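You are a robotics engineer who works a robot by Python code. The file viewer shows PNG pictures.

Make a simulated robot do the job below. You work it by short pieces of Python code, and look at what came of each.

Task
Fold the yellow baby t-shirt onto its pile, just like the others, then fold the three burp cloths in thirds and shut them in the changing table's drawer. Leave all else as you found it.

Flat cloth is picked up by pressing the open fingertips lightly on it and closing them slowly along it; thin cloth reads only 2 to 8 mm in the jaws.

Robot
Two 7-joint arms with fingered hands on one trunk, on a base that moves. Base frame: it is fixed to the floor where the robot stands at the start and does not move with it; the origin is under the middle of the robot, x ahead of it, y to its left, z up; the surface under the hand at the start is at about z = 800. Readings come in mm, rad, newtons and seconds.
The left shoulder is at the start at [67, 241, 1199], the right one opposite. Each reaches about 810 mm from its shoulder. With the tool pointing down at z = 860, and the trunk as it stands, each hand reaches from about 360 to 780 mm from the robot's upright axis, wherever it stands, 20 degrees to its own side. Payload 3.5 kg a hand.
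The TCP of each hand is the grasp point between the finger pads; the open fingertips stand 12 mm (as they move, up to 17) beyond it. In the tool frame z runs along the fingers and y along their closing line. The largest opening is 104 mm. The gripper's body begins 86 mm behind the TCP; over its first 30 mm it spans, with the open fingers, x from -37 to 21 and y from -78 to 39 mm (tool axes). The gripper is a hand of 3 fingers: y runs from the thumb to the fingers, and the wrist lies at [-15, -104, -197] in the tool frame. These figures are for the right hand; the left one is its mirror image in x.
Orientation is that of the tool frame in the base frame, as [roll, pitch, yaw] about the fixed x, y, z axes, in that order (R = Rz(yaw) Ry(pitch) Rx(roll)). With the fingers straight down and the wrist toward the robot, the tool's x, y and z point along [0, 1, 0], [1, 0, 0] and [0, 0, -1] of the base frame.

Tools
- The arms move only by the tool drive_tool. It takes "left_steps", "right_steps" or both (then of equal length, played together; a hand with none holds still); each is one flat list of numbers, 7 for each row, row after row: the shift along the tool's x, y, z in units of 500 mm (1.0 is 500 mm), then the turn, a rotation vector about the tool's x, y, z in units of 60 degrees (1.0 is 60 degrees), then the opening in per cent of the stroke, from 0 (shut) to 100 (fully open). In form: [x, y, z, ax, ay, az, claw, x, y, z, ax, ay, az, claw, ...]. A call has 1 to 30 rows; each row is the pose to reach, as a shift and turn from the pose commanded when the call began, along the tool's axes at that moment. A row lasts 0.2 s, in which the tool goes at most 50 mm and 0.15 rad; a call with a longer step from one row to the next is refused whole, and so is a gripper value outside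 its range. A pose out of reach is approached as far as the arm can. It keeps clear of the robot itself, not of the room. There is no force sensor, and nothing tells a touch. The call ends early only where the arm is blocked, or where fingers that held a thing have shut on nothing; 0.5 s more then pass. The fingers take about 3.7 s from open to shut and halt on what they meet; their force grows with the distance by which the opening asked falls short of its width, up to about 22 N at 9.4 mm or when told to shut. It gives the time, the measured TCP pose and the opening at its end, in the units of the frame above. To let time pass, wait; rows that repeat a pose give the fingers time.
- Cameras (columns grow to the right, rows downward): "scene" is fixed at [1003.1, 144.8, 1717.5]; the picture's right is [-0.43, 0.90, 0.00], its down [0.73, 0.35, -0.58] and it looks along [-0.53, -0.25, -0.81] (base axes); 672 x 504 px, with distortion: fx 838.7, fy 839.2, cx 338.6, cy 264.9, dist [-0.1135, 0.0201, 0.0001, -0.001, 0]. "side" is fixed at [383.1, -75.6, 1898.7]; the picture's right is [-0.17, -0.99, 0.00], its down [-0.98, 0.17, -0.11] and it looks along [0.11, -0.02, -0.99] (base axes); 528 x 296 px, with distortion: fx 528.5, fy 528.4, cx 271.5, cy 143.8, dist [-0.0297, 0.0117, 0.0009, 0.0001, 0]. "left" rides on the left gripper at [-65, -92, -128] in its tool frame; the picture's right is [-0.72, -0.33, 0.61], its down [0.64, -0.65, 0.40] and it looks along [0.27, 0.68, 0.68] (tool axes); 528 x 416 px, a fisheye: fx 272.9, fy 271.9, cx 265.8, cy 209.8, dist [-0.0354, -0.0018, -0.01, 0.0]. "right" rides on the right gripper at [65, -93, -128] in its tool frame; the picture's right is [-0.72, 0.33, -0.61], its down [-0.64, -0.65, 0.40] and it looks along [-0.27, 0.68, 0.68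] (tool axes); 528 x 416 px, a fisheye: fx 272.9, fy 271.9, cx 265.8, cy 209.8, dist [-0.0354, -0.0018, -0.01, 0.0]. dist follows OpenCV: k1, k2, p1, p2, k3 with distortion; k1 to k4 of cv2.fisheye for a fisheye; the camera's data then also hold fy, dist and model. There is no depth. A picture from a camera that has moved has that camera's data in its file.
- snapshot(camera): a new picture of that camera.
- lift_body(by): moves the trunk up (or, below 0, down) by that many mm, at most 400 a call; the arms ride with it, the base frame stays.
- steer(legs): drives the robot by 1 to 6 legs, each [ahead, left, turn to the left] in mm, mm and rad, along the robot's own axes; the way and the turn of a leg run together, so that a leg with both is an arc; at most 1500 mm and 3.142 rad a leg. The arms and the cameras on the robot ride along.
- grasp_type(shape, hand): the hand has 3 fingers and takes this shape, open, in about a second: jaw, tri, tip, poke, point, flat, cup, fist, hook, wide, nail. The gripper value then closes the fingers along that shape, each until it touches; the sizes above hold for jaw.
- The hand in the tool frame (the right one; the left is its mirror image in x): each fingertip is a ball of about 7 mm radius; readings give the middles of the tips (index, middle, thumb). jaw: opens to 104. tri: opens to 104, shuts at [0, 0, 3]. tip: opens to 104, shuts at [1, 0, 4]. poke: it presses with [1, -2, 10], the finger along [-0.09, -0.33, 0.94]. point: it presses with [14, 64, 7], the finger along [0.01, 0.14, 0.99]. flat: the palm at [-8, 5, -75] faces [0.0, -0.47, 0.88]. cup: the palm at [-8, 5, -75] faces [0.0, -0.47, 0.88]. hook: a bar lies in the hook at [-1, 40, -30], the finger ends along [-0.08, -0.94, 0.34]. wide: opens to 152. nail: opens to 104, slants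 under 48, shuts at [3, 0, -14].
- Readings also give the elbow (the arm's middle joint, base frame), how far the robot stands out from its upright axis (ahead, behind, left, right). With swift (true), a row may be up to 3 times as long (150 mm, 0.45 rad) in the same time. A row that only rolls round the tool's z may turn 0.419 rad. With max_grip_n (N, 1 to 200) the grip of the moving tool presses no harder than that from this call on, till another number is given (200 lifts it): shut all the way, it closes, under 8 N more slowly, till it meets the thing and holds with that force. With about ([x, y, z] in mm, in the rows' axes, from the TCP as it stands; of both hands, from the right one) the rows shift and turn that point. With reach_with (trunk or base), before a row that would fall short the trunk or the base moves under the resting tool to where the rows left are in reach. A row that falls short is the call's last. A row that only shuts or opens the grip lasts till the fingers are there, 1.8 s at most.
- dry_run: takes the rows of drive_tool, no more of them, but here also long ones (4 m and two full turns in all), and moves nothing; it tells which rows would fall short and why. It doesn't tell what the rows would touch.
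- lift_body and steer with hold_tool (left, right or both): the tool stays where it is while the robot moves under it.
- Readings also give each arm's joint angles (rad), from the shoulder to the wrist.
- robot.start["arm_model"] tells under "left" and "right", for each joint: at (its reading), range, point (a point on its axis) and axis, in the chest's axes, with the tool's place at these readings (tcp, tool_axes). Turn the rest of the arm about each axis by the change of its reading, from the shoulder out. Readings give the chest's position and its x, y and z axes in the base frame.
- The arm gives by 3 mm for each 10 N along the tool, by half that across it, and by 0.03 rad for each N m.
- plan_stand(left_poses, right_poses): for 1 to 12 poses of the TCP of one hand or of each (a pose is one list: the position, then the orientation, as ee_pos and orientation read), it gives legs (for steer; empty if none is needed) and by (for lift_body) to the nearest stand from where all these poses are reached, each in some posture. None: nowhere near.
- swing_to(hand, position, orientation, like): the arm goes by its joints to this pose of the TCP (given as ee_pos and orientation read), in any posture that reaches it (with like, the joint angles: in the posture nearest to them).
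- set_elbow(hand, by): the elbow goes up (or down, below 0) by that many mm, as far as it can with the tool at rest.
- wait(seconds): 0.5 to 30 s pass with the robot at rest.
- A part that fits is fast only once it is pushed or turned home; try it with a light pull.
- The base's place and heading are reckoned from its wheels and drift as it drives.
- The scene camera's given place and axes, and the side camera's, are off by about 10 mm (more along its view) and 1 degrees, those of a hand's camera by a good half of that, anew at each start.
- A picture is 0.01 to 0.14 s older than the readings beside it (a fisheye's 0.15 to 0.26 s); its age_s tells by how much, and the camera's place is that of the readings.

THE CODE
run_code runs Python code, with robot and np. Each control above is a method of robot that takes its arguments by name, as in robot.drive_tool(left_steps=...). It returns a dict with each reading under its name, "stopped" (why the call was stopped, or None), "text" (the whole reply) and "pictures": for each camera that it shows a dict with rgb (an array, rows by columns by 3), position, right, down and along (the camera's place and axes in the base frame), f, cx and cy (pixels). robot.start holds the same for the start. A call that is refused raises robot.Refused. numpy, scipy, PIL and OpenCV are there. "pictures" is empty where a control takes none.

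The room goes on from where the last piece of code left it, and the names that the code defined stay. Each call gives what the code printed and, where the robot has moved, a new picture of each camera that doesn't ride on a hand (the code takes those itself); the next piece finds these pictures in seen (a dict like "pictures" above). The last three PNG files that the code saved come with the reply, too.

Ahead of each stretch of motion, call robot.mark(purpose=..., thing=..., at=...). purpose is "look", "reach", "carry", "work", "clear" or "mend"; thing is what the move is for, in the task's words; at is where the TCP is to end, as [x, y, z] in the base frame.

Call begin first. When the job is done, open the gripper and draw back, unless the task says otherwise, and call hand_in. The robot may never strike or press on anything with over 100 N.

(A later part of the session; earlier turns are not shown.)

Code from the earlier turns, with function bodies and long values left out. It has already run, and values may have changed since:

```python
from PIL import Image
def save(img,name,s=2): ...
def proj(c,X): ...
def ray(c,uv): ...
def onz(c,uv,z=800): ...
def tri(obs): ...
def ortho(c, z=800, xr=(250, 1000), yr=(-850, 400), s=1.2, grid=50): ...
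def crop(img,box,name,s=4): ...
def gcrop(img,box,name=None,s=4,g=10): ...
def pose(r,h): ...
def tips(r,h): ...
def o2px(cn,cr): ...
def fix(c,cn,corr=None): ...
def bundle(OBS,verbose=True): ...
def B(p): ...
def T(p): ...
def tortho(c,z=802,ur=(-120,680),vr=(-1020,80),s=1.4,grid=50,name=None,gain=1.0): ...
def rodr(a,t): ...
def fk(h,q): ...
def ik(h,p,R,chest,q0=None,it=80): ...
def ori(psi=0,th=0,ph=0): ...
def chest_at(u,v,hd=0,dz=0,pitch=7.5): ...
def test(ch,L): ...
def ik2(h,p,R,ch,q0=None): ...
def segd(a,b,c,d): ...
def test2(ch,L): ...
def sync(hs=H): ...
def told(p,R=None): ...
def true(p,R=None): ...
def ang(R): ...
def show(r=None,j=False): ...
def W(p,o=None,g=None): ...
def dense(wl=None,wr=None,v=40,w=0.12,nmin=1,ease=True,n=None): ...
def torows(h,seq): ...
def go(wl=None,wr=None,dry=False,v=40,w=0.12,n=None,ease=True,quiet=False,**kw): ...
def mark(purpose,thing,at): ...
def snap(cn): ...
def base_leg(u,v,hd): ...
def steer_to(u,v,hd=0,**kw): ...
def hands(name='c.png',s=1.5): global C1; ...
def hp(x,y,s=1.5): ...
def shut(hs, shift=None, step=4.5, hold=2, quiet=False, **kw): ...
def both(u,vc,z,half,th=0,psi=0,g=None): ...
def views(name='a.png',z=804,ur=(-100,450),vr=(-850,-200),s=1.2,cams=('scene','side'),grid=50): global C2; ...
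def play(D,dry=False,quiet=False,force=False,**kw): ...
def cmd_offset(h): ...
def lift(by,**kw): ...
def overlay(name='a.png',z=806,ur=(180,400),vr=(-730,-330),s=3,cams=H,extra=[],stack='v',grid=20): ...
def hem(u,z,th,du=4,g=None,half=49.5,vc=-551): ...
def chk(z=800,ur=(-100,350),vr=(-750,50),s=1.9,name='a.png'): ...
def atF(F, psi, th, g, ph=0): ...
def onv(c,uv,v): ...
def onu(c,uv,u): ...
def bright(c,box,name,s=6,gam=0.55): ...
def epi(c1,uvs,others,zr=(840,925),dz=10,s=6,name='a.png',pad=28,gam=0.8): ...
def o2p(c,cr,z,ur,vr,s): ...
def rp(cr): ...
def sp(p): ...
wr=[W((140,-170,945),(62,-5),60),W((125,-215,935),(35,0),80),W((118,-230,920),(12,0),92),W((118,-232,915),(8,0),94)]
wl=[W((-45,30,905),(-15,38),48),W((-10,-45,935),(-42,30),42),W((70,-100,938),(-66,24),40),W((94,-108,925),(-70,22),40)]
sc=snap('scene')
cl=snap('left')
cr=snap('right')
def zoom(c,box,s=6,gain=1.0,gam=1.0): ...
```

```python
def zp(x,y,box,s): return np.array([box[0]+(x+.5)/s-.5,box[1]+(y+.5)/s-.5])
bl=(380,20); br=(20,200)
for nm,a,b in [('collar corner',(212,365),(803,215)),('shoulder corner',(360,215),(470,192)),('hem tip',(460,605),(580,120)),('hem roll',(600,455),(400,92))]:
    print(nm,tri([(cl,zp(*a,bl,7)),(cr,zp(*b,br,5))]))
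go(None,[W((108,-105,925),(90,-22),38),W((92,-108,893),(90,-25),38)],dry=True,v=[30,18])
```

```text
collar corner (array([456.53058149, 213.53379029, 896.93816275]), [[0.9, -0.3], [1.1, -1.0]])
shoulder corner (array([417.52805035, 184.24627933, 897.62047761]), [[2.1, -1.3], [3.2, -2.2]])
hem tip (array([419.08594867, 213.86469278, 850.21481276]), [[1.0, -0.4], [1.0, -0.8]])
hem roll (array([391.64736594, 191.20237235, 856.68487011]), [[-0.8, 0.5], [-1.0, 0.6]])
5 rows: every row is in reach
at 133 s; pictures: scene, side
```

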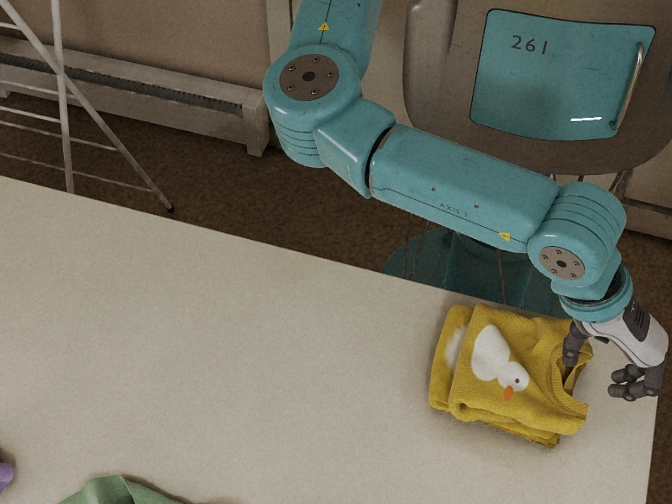

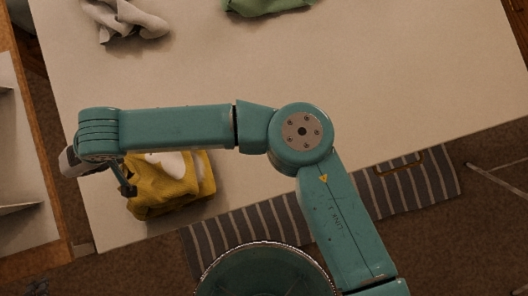

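```python
for X in ([456.5,213.5,896.9],[417.5,184.2,897.6],[419.1,213.9,850.2],[391.6,191.2,856.7]): print(np.round(T(np.array(X)),1))
mark('reach','near collar corner of the yellow t-shirt',(92,-110,894))
go(None,[W((108,-104,925),(90,-22),38),W((92,-110,894),(90,-25),38)],v=[28,16])
cl=snap('left'); cr=snap('right')
zoom(cl,(380,20,528,160),7,1.3,0.65).save('a.png')
zoom(cr,(60,140,360,416),4,1.1,0.8).save('b.png')
```

```text
[ 103.1 -101.7  896.9]
[  60.5 -125.4  897.6]
[ 66.1 -96.2 850.2]
[  35.8 -115.   856.7]
t 134.2 stopped None base [34.5, 20.0, 0.297] chest [80.8, 33.0, 1190.5]
  left [-45.6  81.3 868.5] [ 9.8 45.1  0.1] open 54.3 err [0.2 0.1 0.3] tipz [890.  890.5 841.3] elb [-316.  294. 1076.]
  right [  92.2 -110.   893.5] [ 89.9 -24.9  -0. ] open 38.4 err [ 0.2 -0.  -0.5] tipz [878.9 879.4 902.7] elb [  54. -395. 1131.]
at 134 s; pictures: scene, side, a.png, b.png
```

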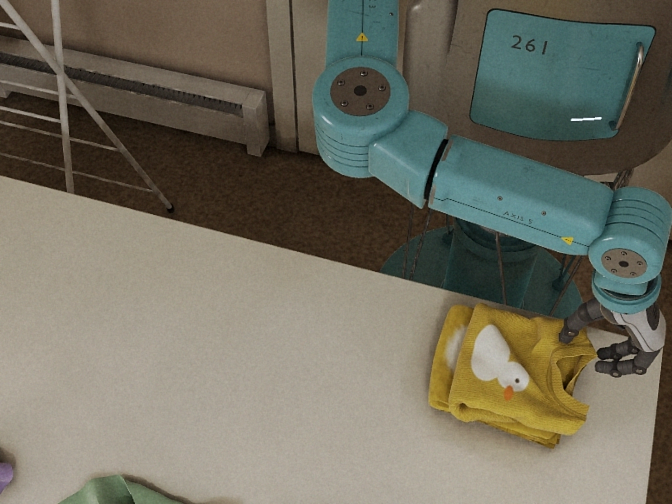

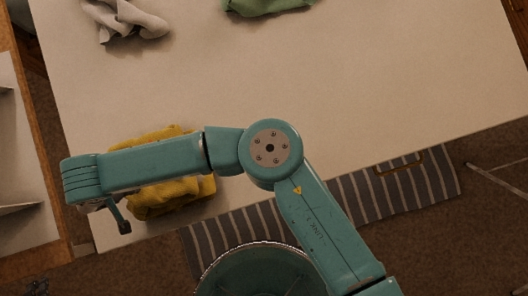

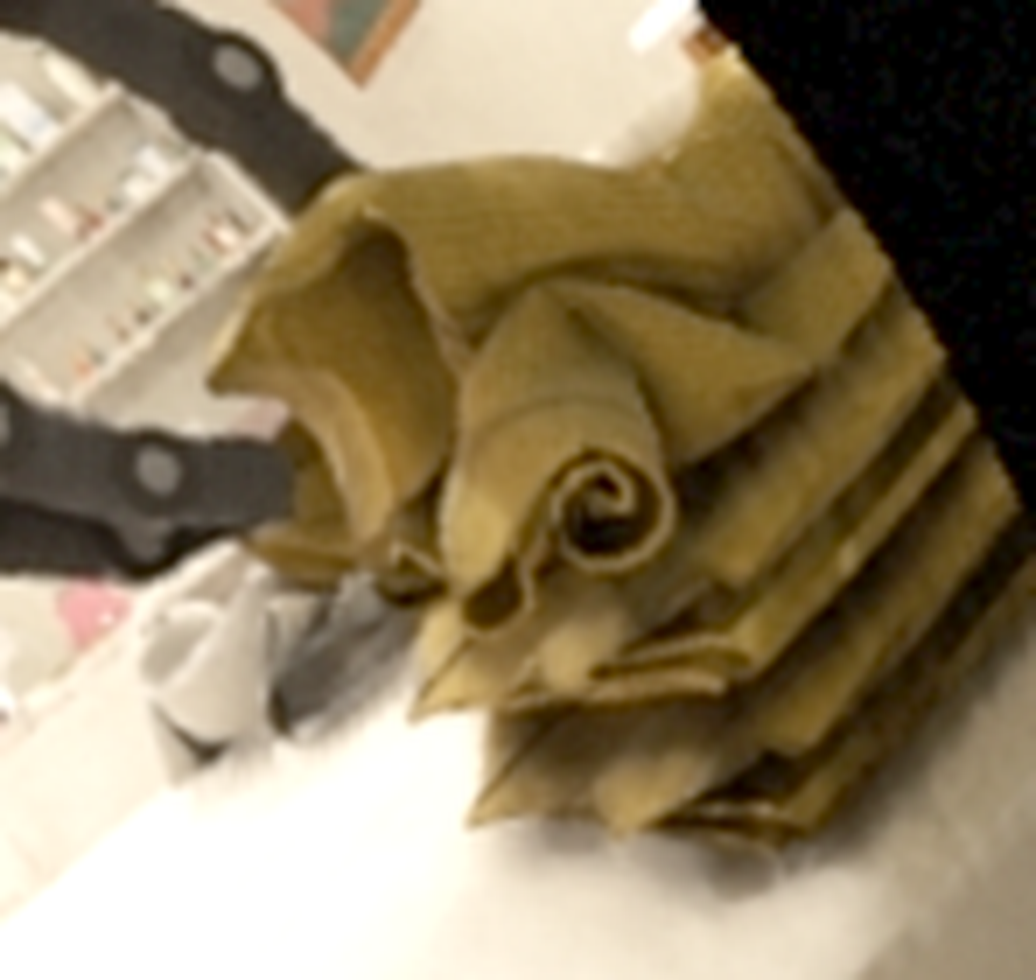

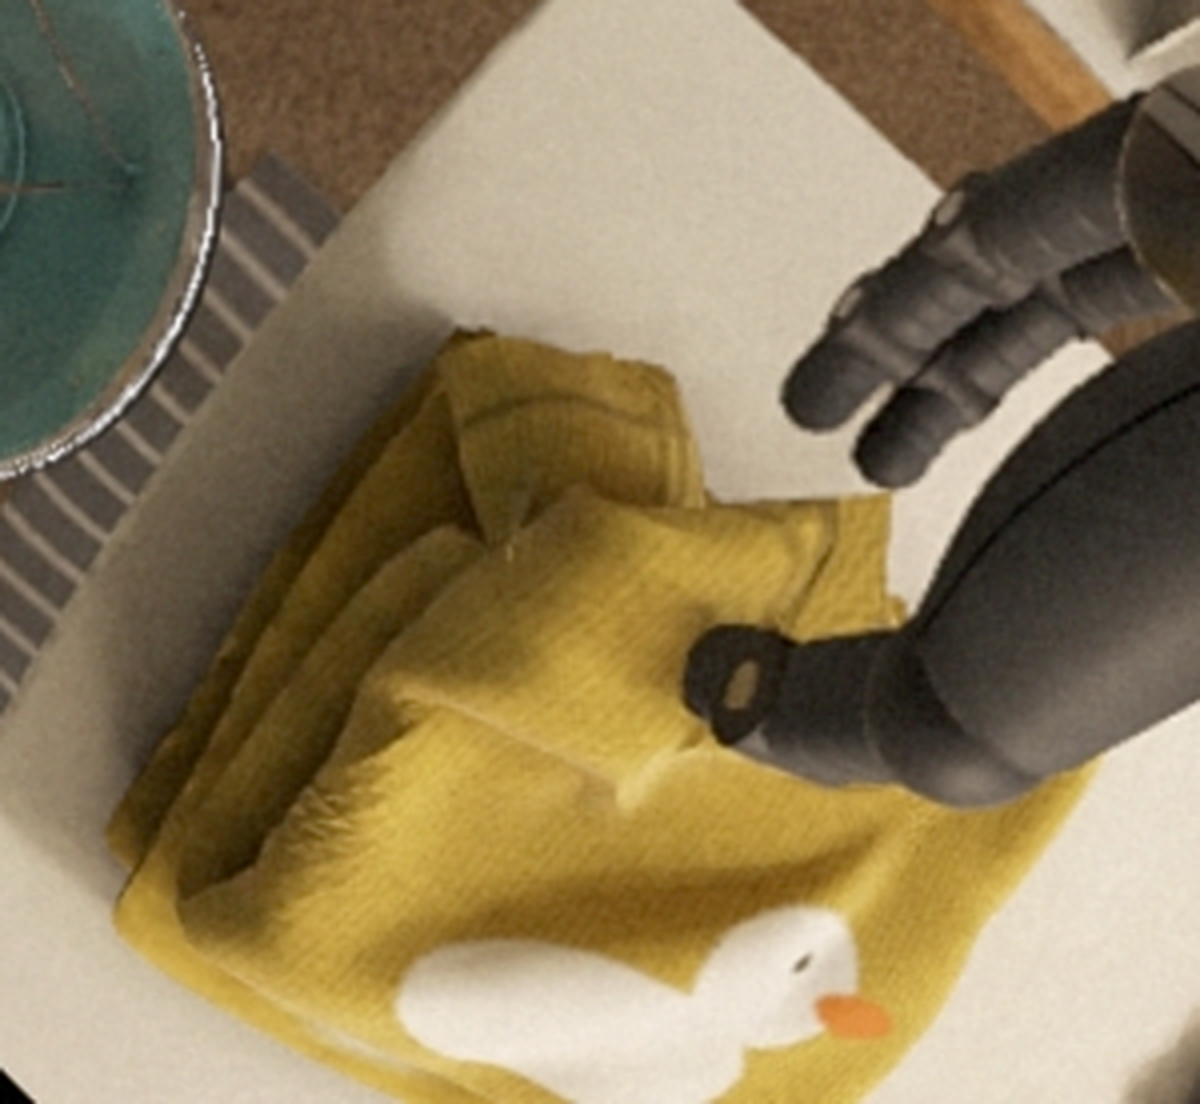

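```python
mark('work','near shoulder of the yellow t-shirt',(68,-106,872))
shut(['right'],shift={'right':(2,-7,1)})
go(None,[W((80,-110,886),(90,-25),0),W((68,-106,872),(90,-25),0)],v=9)
cl=snap('left'); cr=snap('right')
zoom(cl,(380,20,528,160),7,1.3,0.65).save('a.png')
zoom(cr,(60,140,360,416),4,1.1,0.8).save('b.png')
zoom(snap('scene'),(410,280,630,470),5,1.2,0.9).save('c.png')
```

```text
t 137.3 stopped None base [34.5, 20.0, 0.297] chest [80.9, 33.2, 1190.0]
  left [-45.6  81.5 868.4] [ 9.8 45.1  0.1] open 54.3 err [0.2 0.3 0.2] tipz [889.9 890.4 841.2] elb [-316.  294. 1076.]
  right [  94.6 -116.6  894.6] [ 89.9 -24.9  -0. ] open 6.0 err [ 0.6  0.4 -0.4] tipz [888.9 890.1 896.4] elb [  56. -403. 1135.]
t 138.9 stopped None base [34.5, 20.0, 0.297] chest [80.9, 33.3, 1190.0]
  left [-45.6  81.5 868.4] [ 9.8 45.1  0.1] open 54.3 err [0.2 0.3 0.2] tipz [889.9 890.4 841.2] elb [-316.  294. 1076.]
  right [  68.2 -105.3  872.2] [ 90.  -24.9   0. ] open 2.3 err [0.2 0.7 0.2] tipz [867.6 866.4 872.8] elb [  52. -394. 1122.]
at 140 s; pictures: scene, side, a.png, b.png, c.png
```

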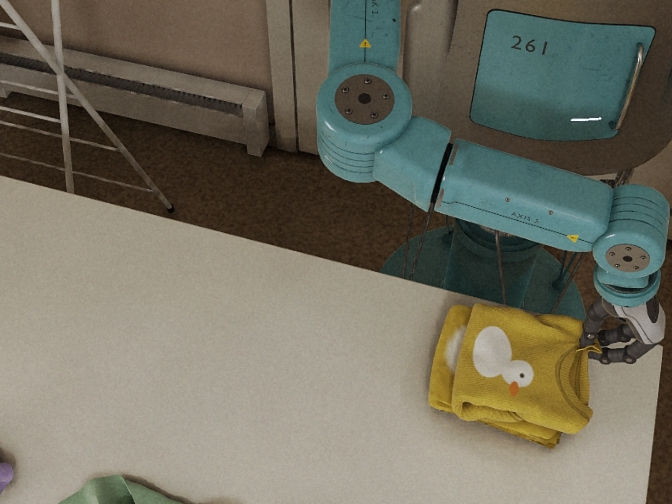

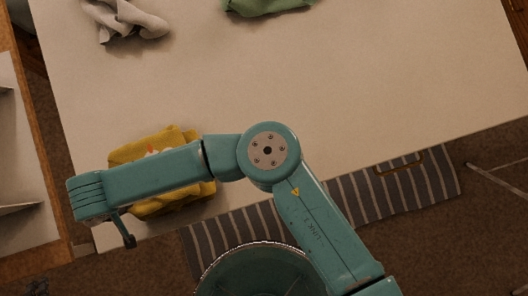

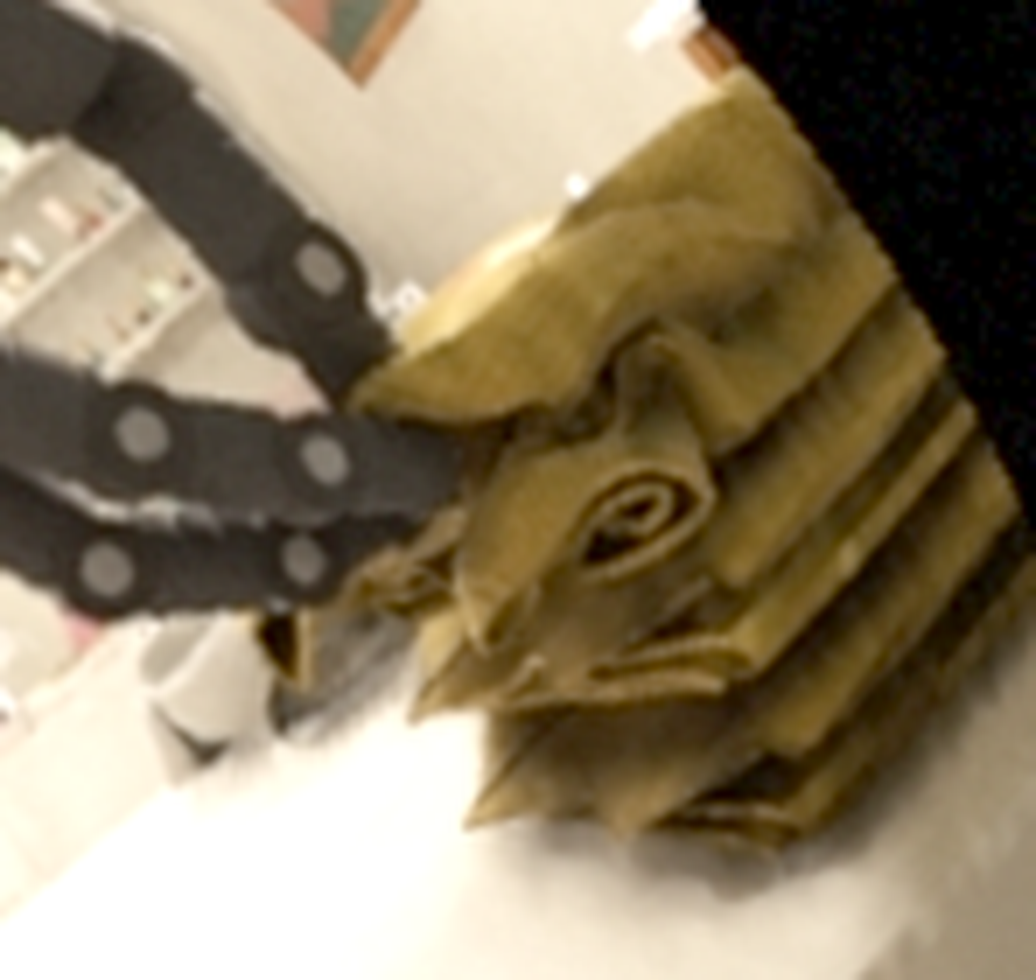

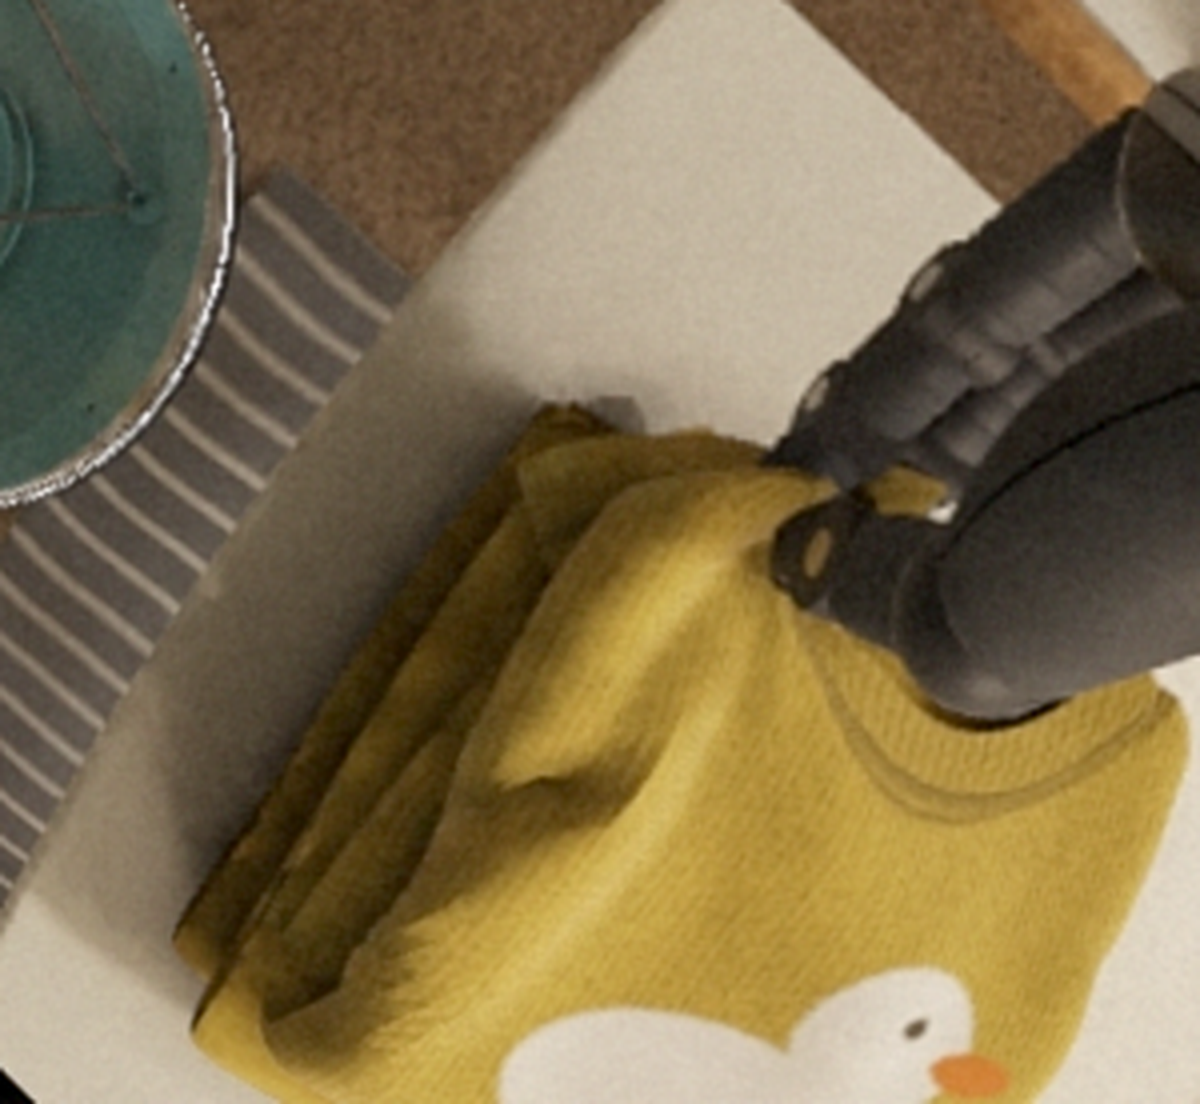

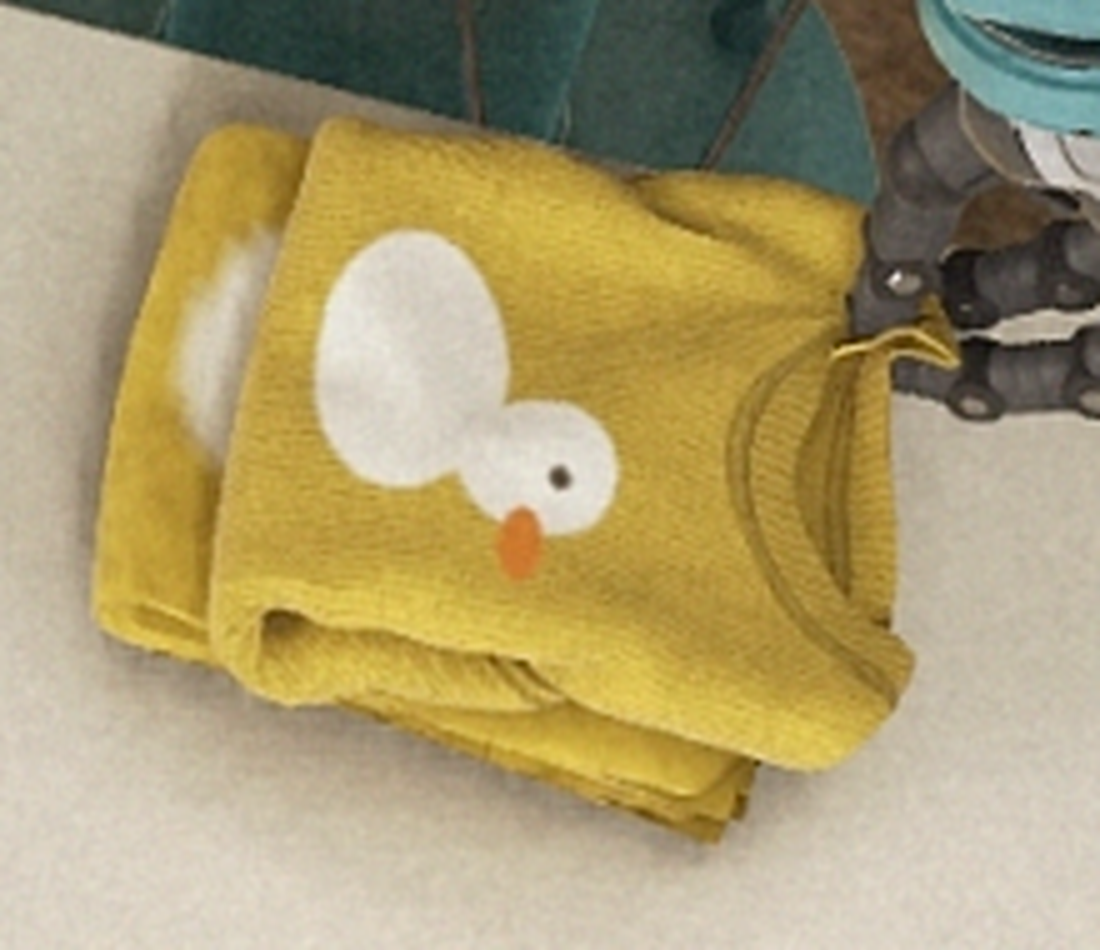

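```python
wr=[W((66,-96,869),(90,-25),20),W((66,-72,871),(90,-25),28),W((74,-72,905),(90,-18),34),W((105,-170,935),(90,15),40),W((120,-250,895),(90,42),40),W((120,-250,872),(90,45),40)]
ok=go(None,wr,dry=True,v=[10,14,25,45,35,18])
if ok:
    mark('clear','near shoulder of the yellow t-shirt',(74,-72,905))
    go(None,wr[:3],v=[10,14,25],quiet=True)
    mark('reach','fold edge of the yellow t-shirt',(120,-250,872))
    go(None,wr[3:],v=[45,35,18])
    cl=snap('left'); cr=snap('right')
    views('a.png',z=870,ur=(-20,260),vr=(-330,-30),s=2.5,cams=('scene','side'),grid=20)
    hands()
```

```text
18 rows: every row is in reach
t 145.7 stopped None base [34.5, 20.0, 0.297] chest [80.6, 33.1, 1190.8]
  left [-45.7  81.4 868.6] [ 9.8 45.1  0.1] open 54.3 err [0.1 0.2 0.4] tipz [890.1 890.6 841.4] elb [-316.  294. 1076.]
  right [ 119.8 -250.1  872.3] [89.9 45.2  0.1] open 38.6 err [-0.2 -0.1  0.3] tipz [888.5 889.  850.3] elb [ -81. -633.  991.]
at 146 s; pictures: scene, side, a.png, c.png
```

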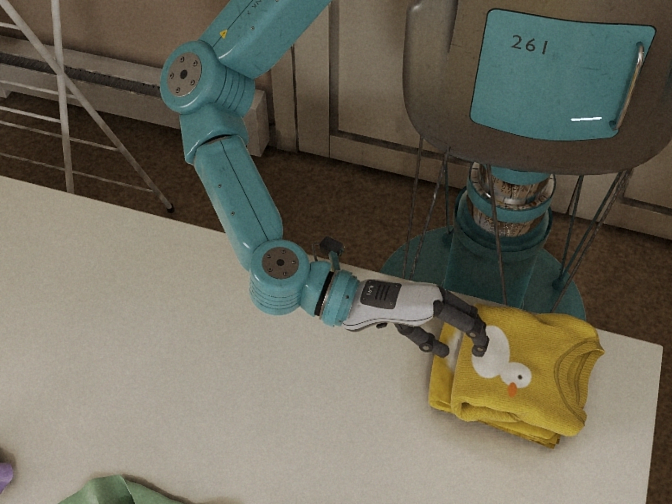

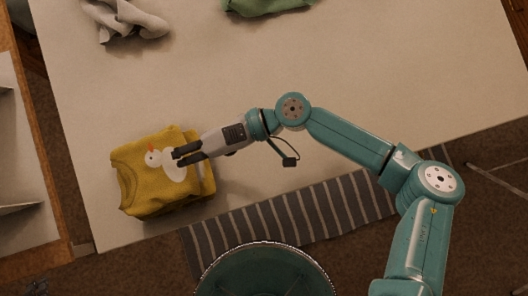

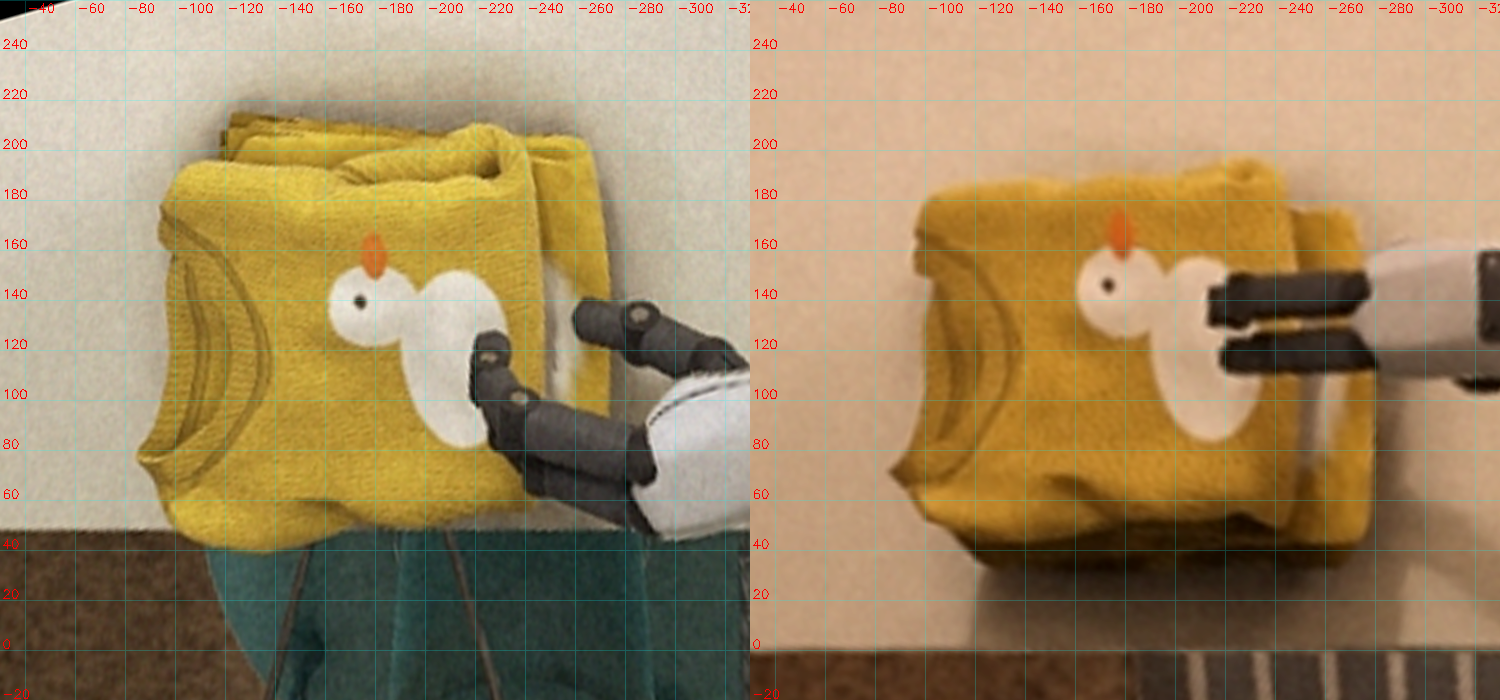

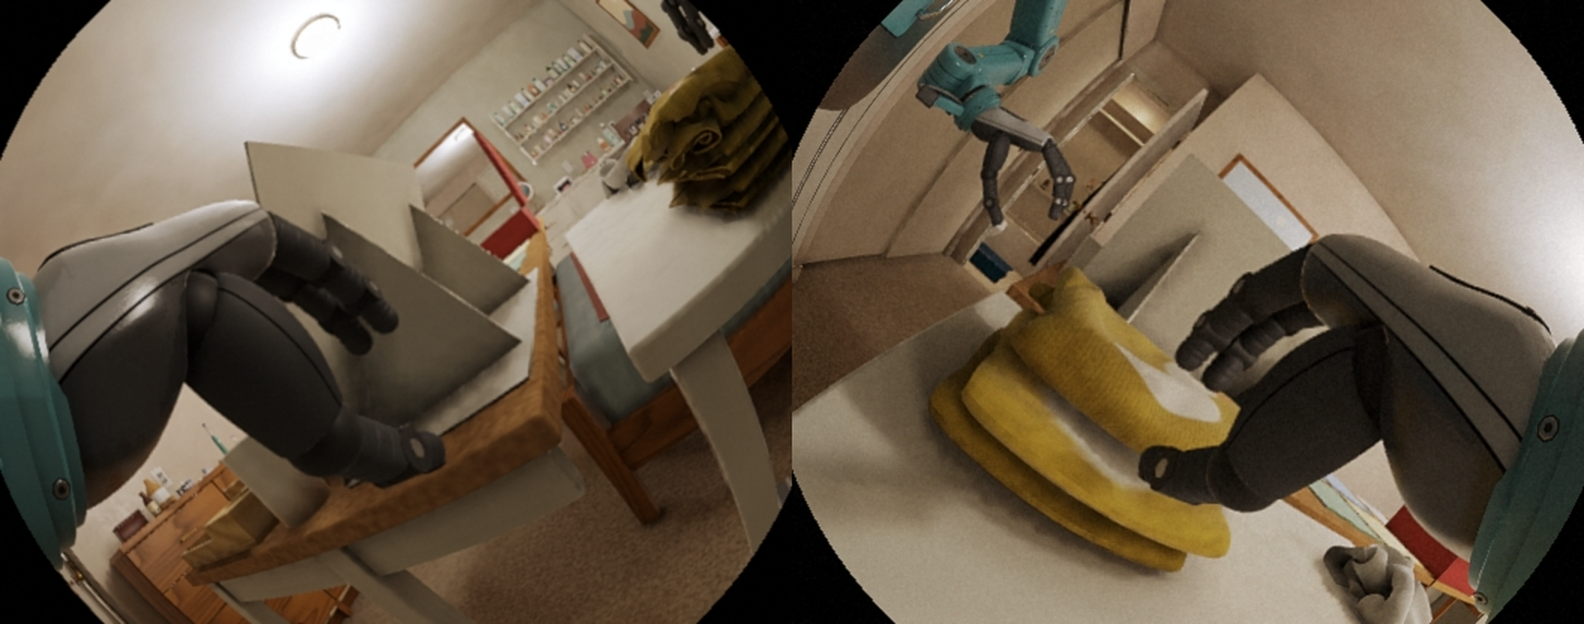

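```python
go(None,[W((120,-238,868),(90,45),40)],v=10,quiet=True)
mark('work','fold edge of the yellow t-shirt',(118,-255,858))
shut(['right'],shift={'right':(0,8,-10)})
go(None,[W((118,-255,858),(90,45),0)],v=7)
views('a.png',z=865,ur=(-20,260),vr=(-330,-30),s=2.5,cams=('scene','side'),grid=20)
hands()
```

```text
t 148.9 stopped None base [34.5, 20.0, 0.297] chest [80.6, 33.1, 1190.8]
  left [-45.7  81.4 868.4] [ 9.8 45.1  0.1] open 54.3 err [0.1 0.2 0.2] tipz [889.9 890.4 841.2] elb [-316.  294. 1076.]
  right [ 119.8 -230.4  858.5] [89.9 45.1  0.1] open 7.1 err [-0.2 -0.4  0.5] tipz [863.3 862.5 854.4] elb [ -77. -617.  981.]
t 150.3 stopped None base [34.5, 20.0, 0.297] chest [80.7, 33.1, 1190.7]
  left [-45.6  81.5 868.4] [ 9.8 45.1  0.1] open 54.3 err [0.2 0.3 0.2] tipz [889.9 890.4 841.2] elb [-316.  294. 1076.]
  right [ 118.3 -254.7  857.9] [89.9 45.1  0.1] open 3.5 err [ 0.3  0.3 -0.1] tipz [860.9 860.7 854.4] elb [ -86. -631.  985.]
at 151 s; pictures: scene, side, a.png, c.png
```

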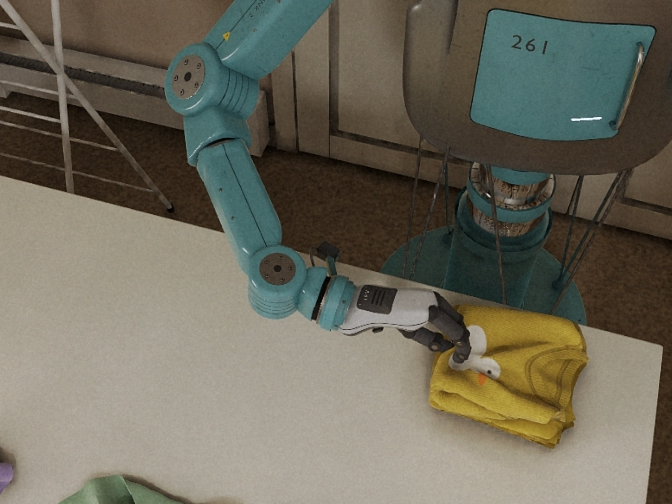

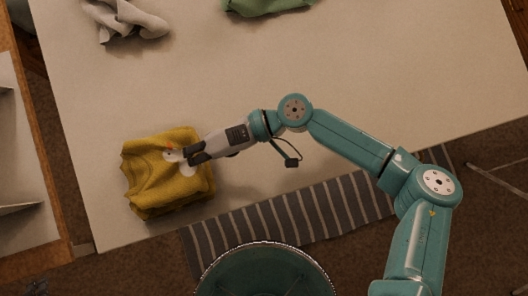

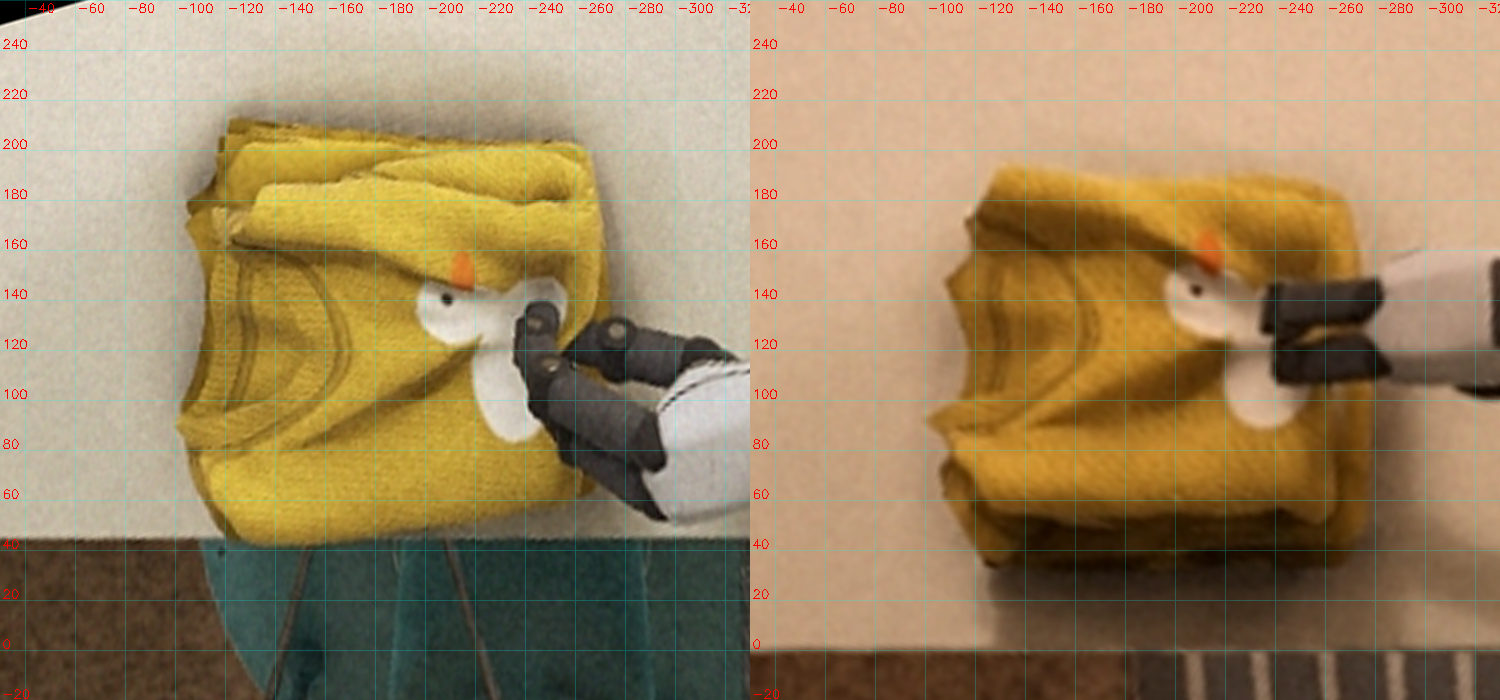

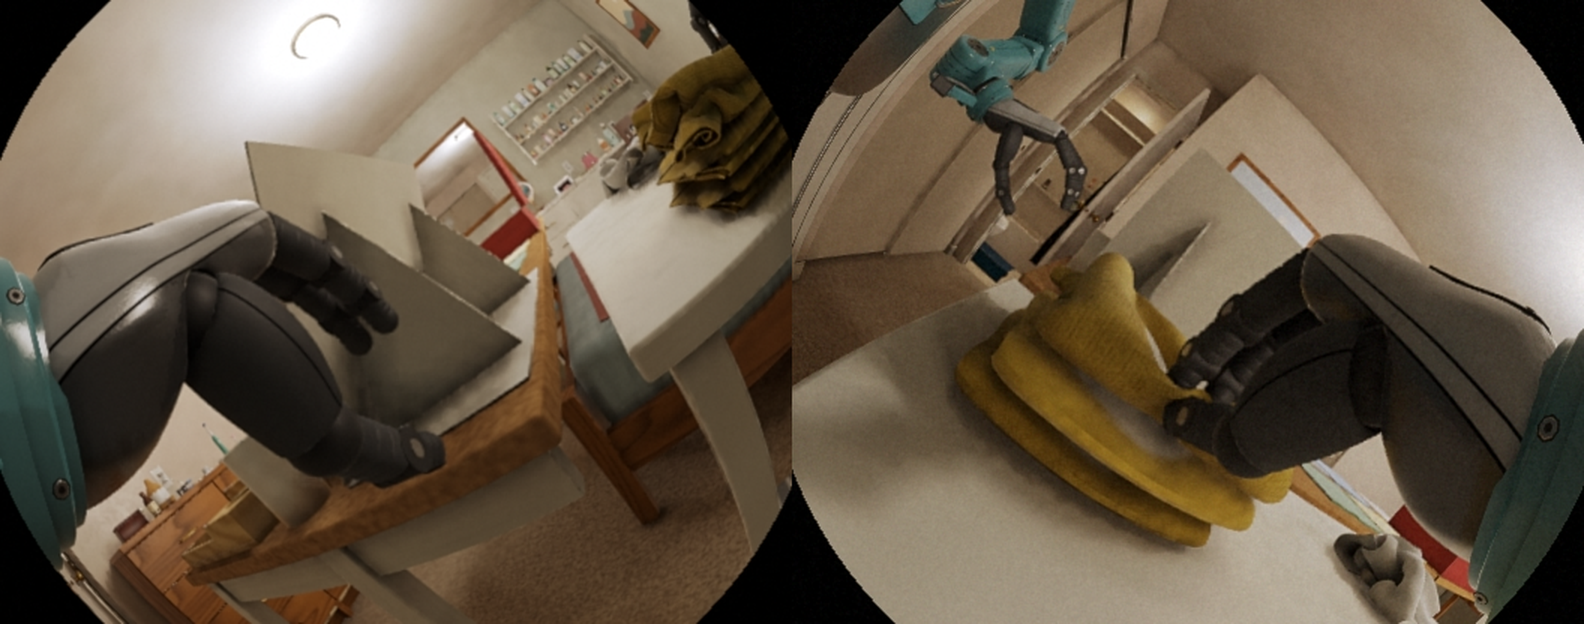

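```python
mark('clear','fold edge of the yellow t-shirt',(118,-290,900))
go(None,[W((118,-258,863),(90,45),24),W((118,-280,872),(90,42),34),W((118,-290,900),(85,35),45)],v=[8,14,25])
views('a.png',z=865,ur=(-20,260),vr=(-330,-30),s=2.5,cams=('scene','side'),grid=20)
cl=snap('left'); cr=snap('right')
zoom(cl,(380,20,528,160),6,1.3,0.65).save('b.png')
zoom(cr,(40,140,340,416),4,1.1,0.8).save('c.png')
```

```text
t 153.3 stopped None base [34.5, 20.0, 0.297] chest [80.8, 33.2, 1190.4]
  left [-45.5  81.6 868.4] [ 9.8 45.1  0.1] open 54.3 err [0.3 0.4 0.2] tipz [889.9 890.4 841.2] elb [-316.  294. 1076.]
  right [ 117.6 -289.6  900.1] [84.6 35.3  0.3] open 44.9 err [-0.4  0.4  0.1] tipz [913.8 914.  880.1] elb [ -85. -681. 1042.]
at 153 s; pictures: scene, side, a.png, b.png, c.png
```

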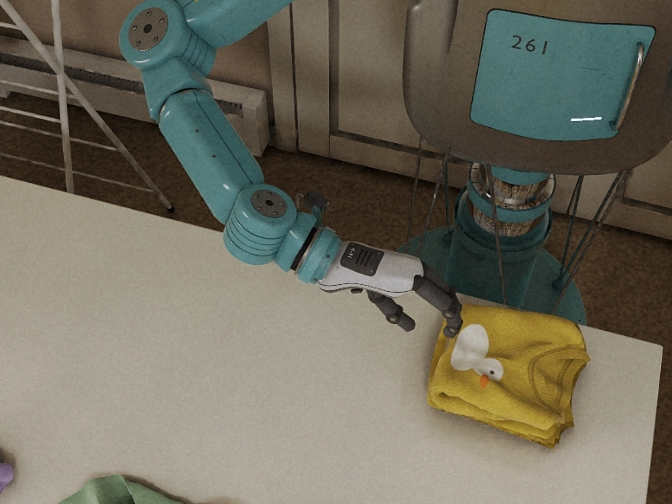

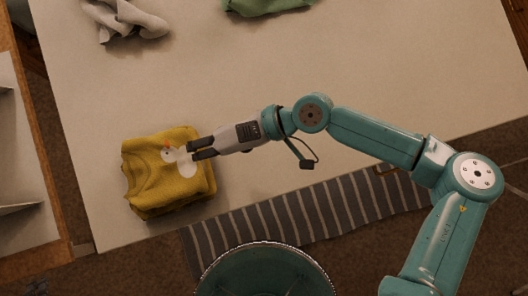

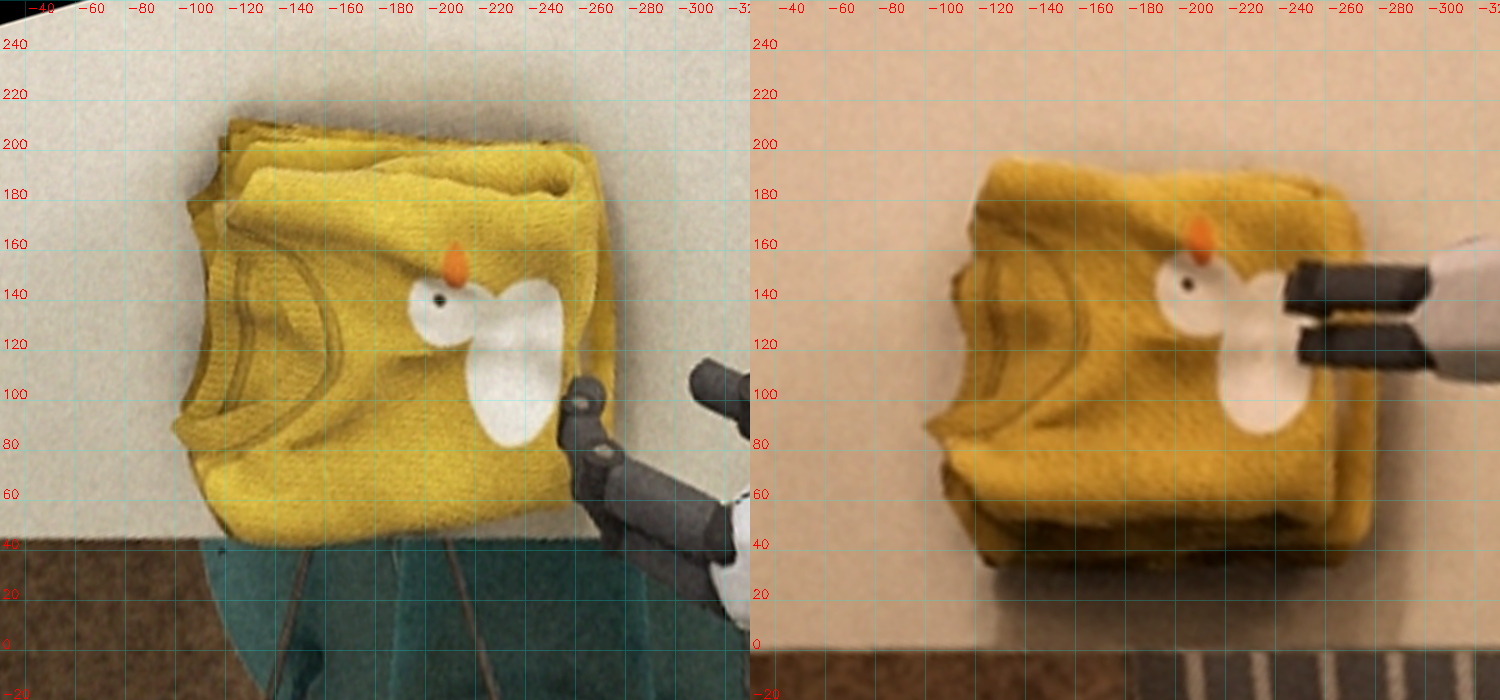

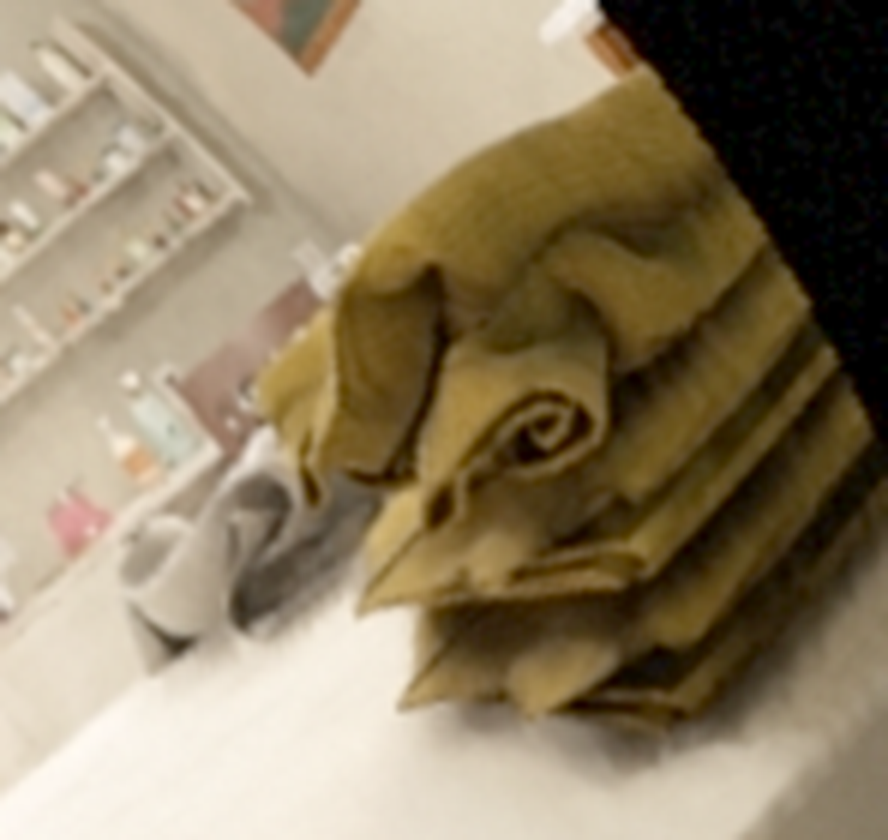

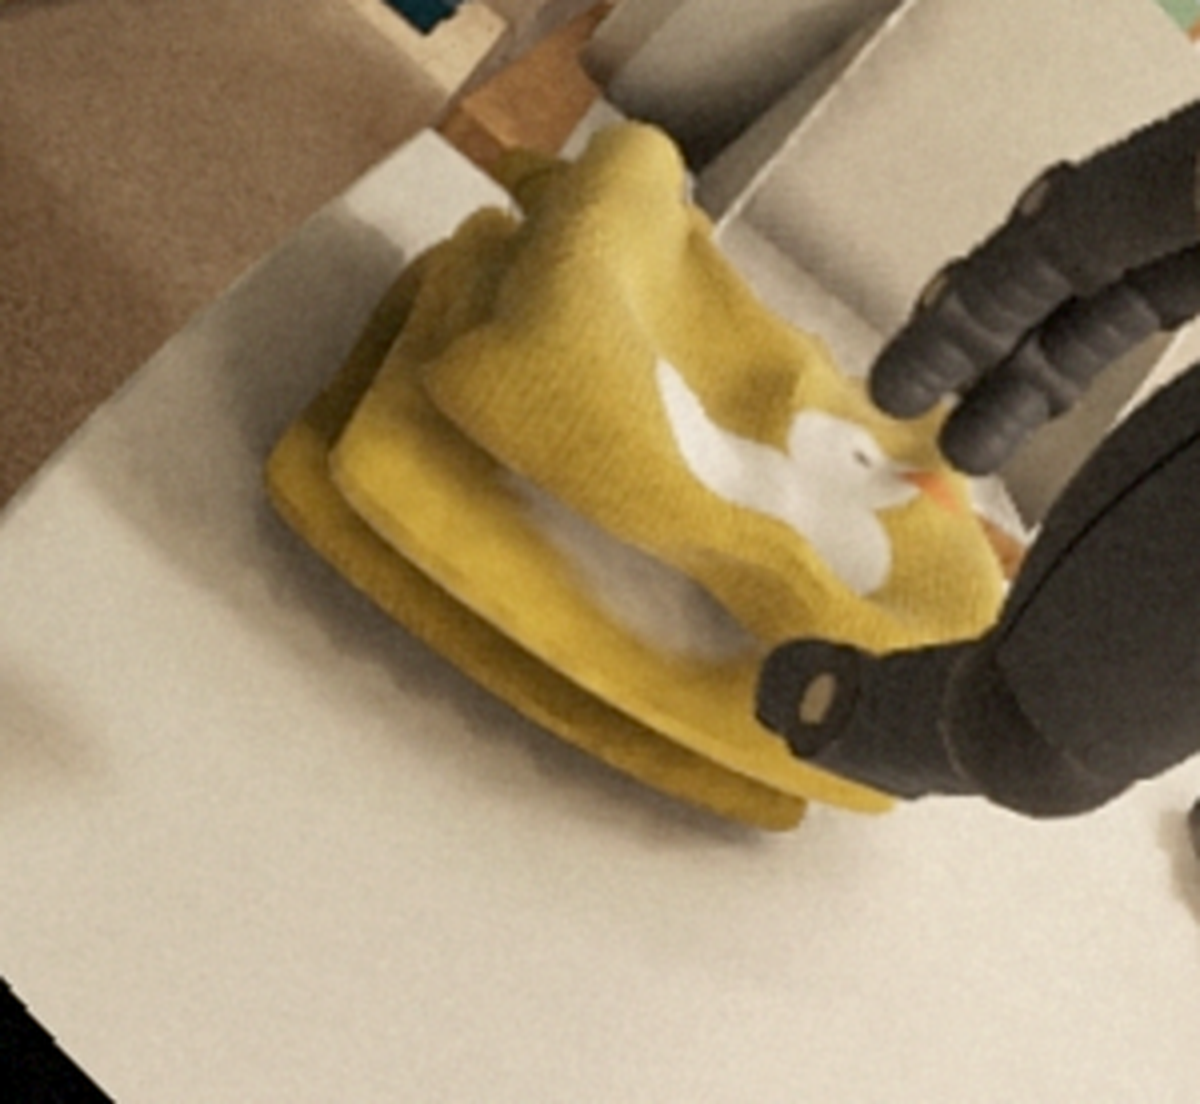

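```python
wr=[W((120,-215,935),(45,15),62),W((122,-150,925),(12,0),78),W((121,-145,885),(10,0),80),W((118,-143,868),(10,0),100)]
ok=go(None,wr,dry=True,v=[40,35,20,8])
if ok:
    mark('work','side edges of the yellow t-shirt',(118,-143,868))
    go(None,wr,v=[40,35,20,8])
    views('a.png',z=860,ur=(-20,260),vr=(-330,-30),s=2.5,cams=('scene','side'),grid=20)
    cl=snap('left'); cr=snap('right')
    zoom(cl,(380,20,528,160),6,1.3,0.65).save('b.png')
    zoom(cr,(40,100,400,416),3,1.1,0.8).save('c.png')
```

```text
19 rows: every row is in reach
t 157.6 stopped None base [34.5, 20.0, 0.297] chest [80.7, 33.1, 1190.6]
  left [-45.6  81.4 868.4] [ 9.8 45.1  0.1] open 54.3 err [0.2 0.2 0.2] tipz [889.9 890.4 841.2] elb [-316.  294. 1076.]
  right [ 118.6 -142.7  868. ] [10.  -0.1 -0.1] open 98.0 err [0.6 0.3 0. ] tipz [863.9 863.3 865.8] elb [   5. -448. 1004.]
at 158 s; pictures: scene, side, a.png, b.png, c.png
```

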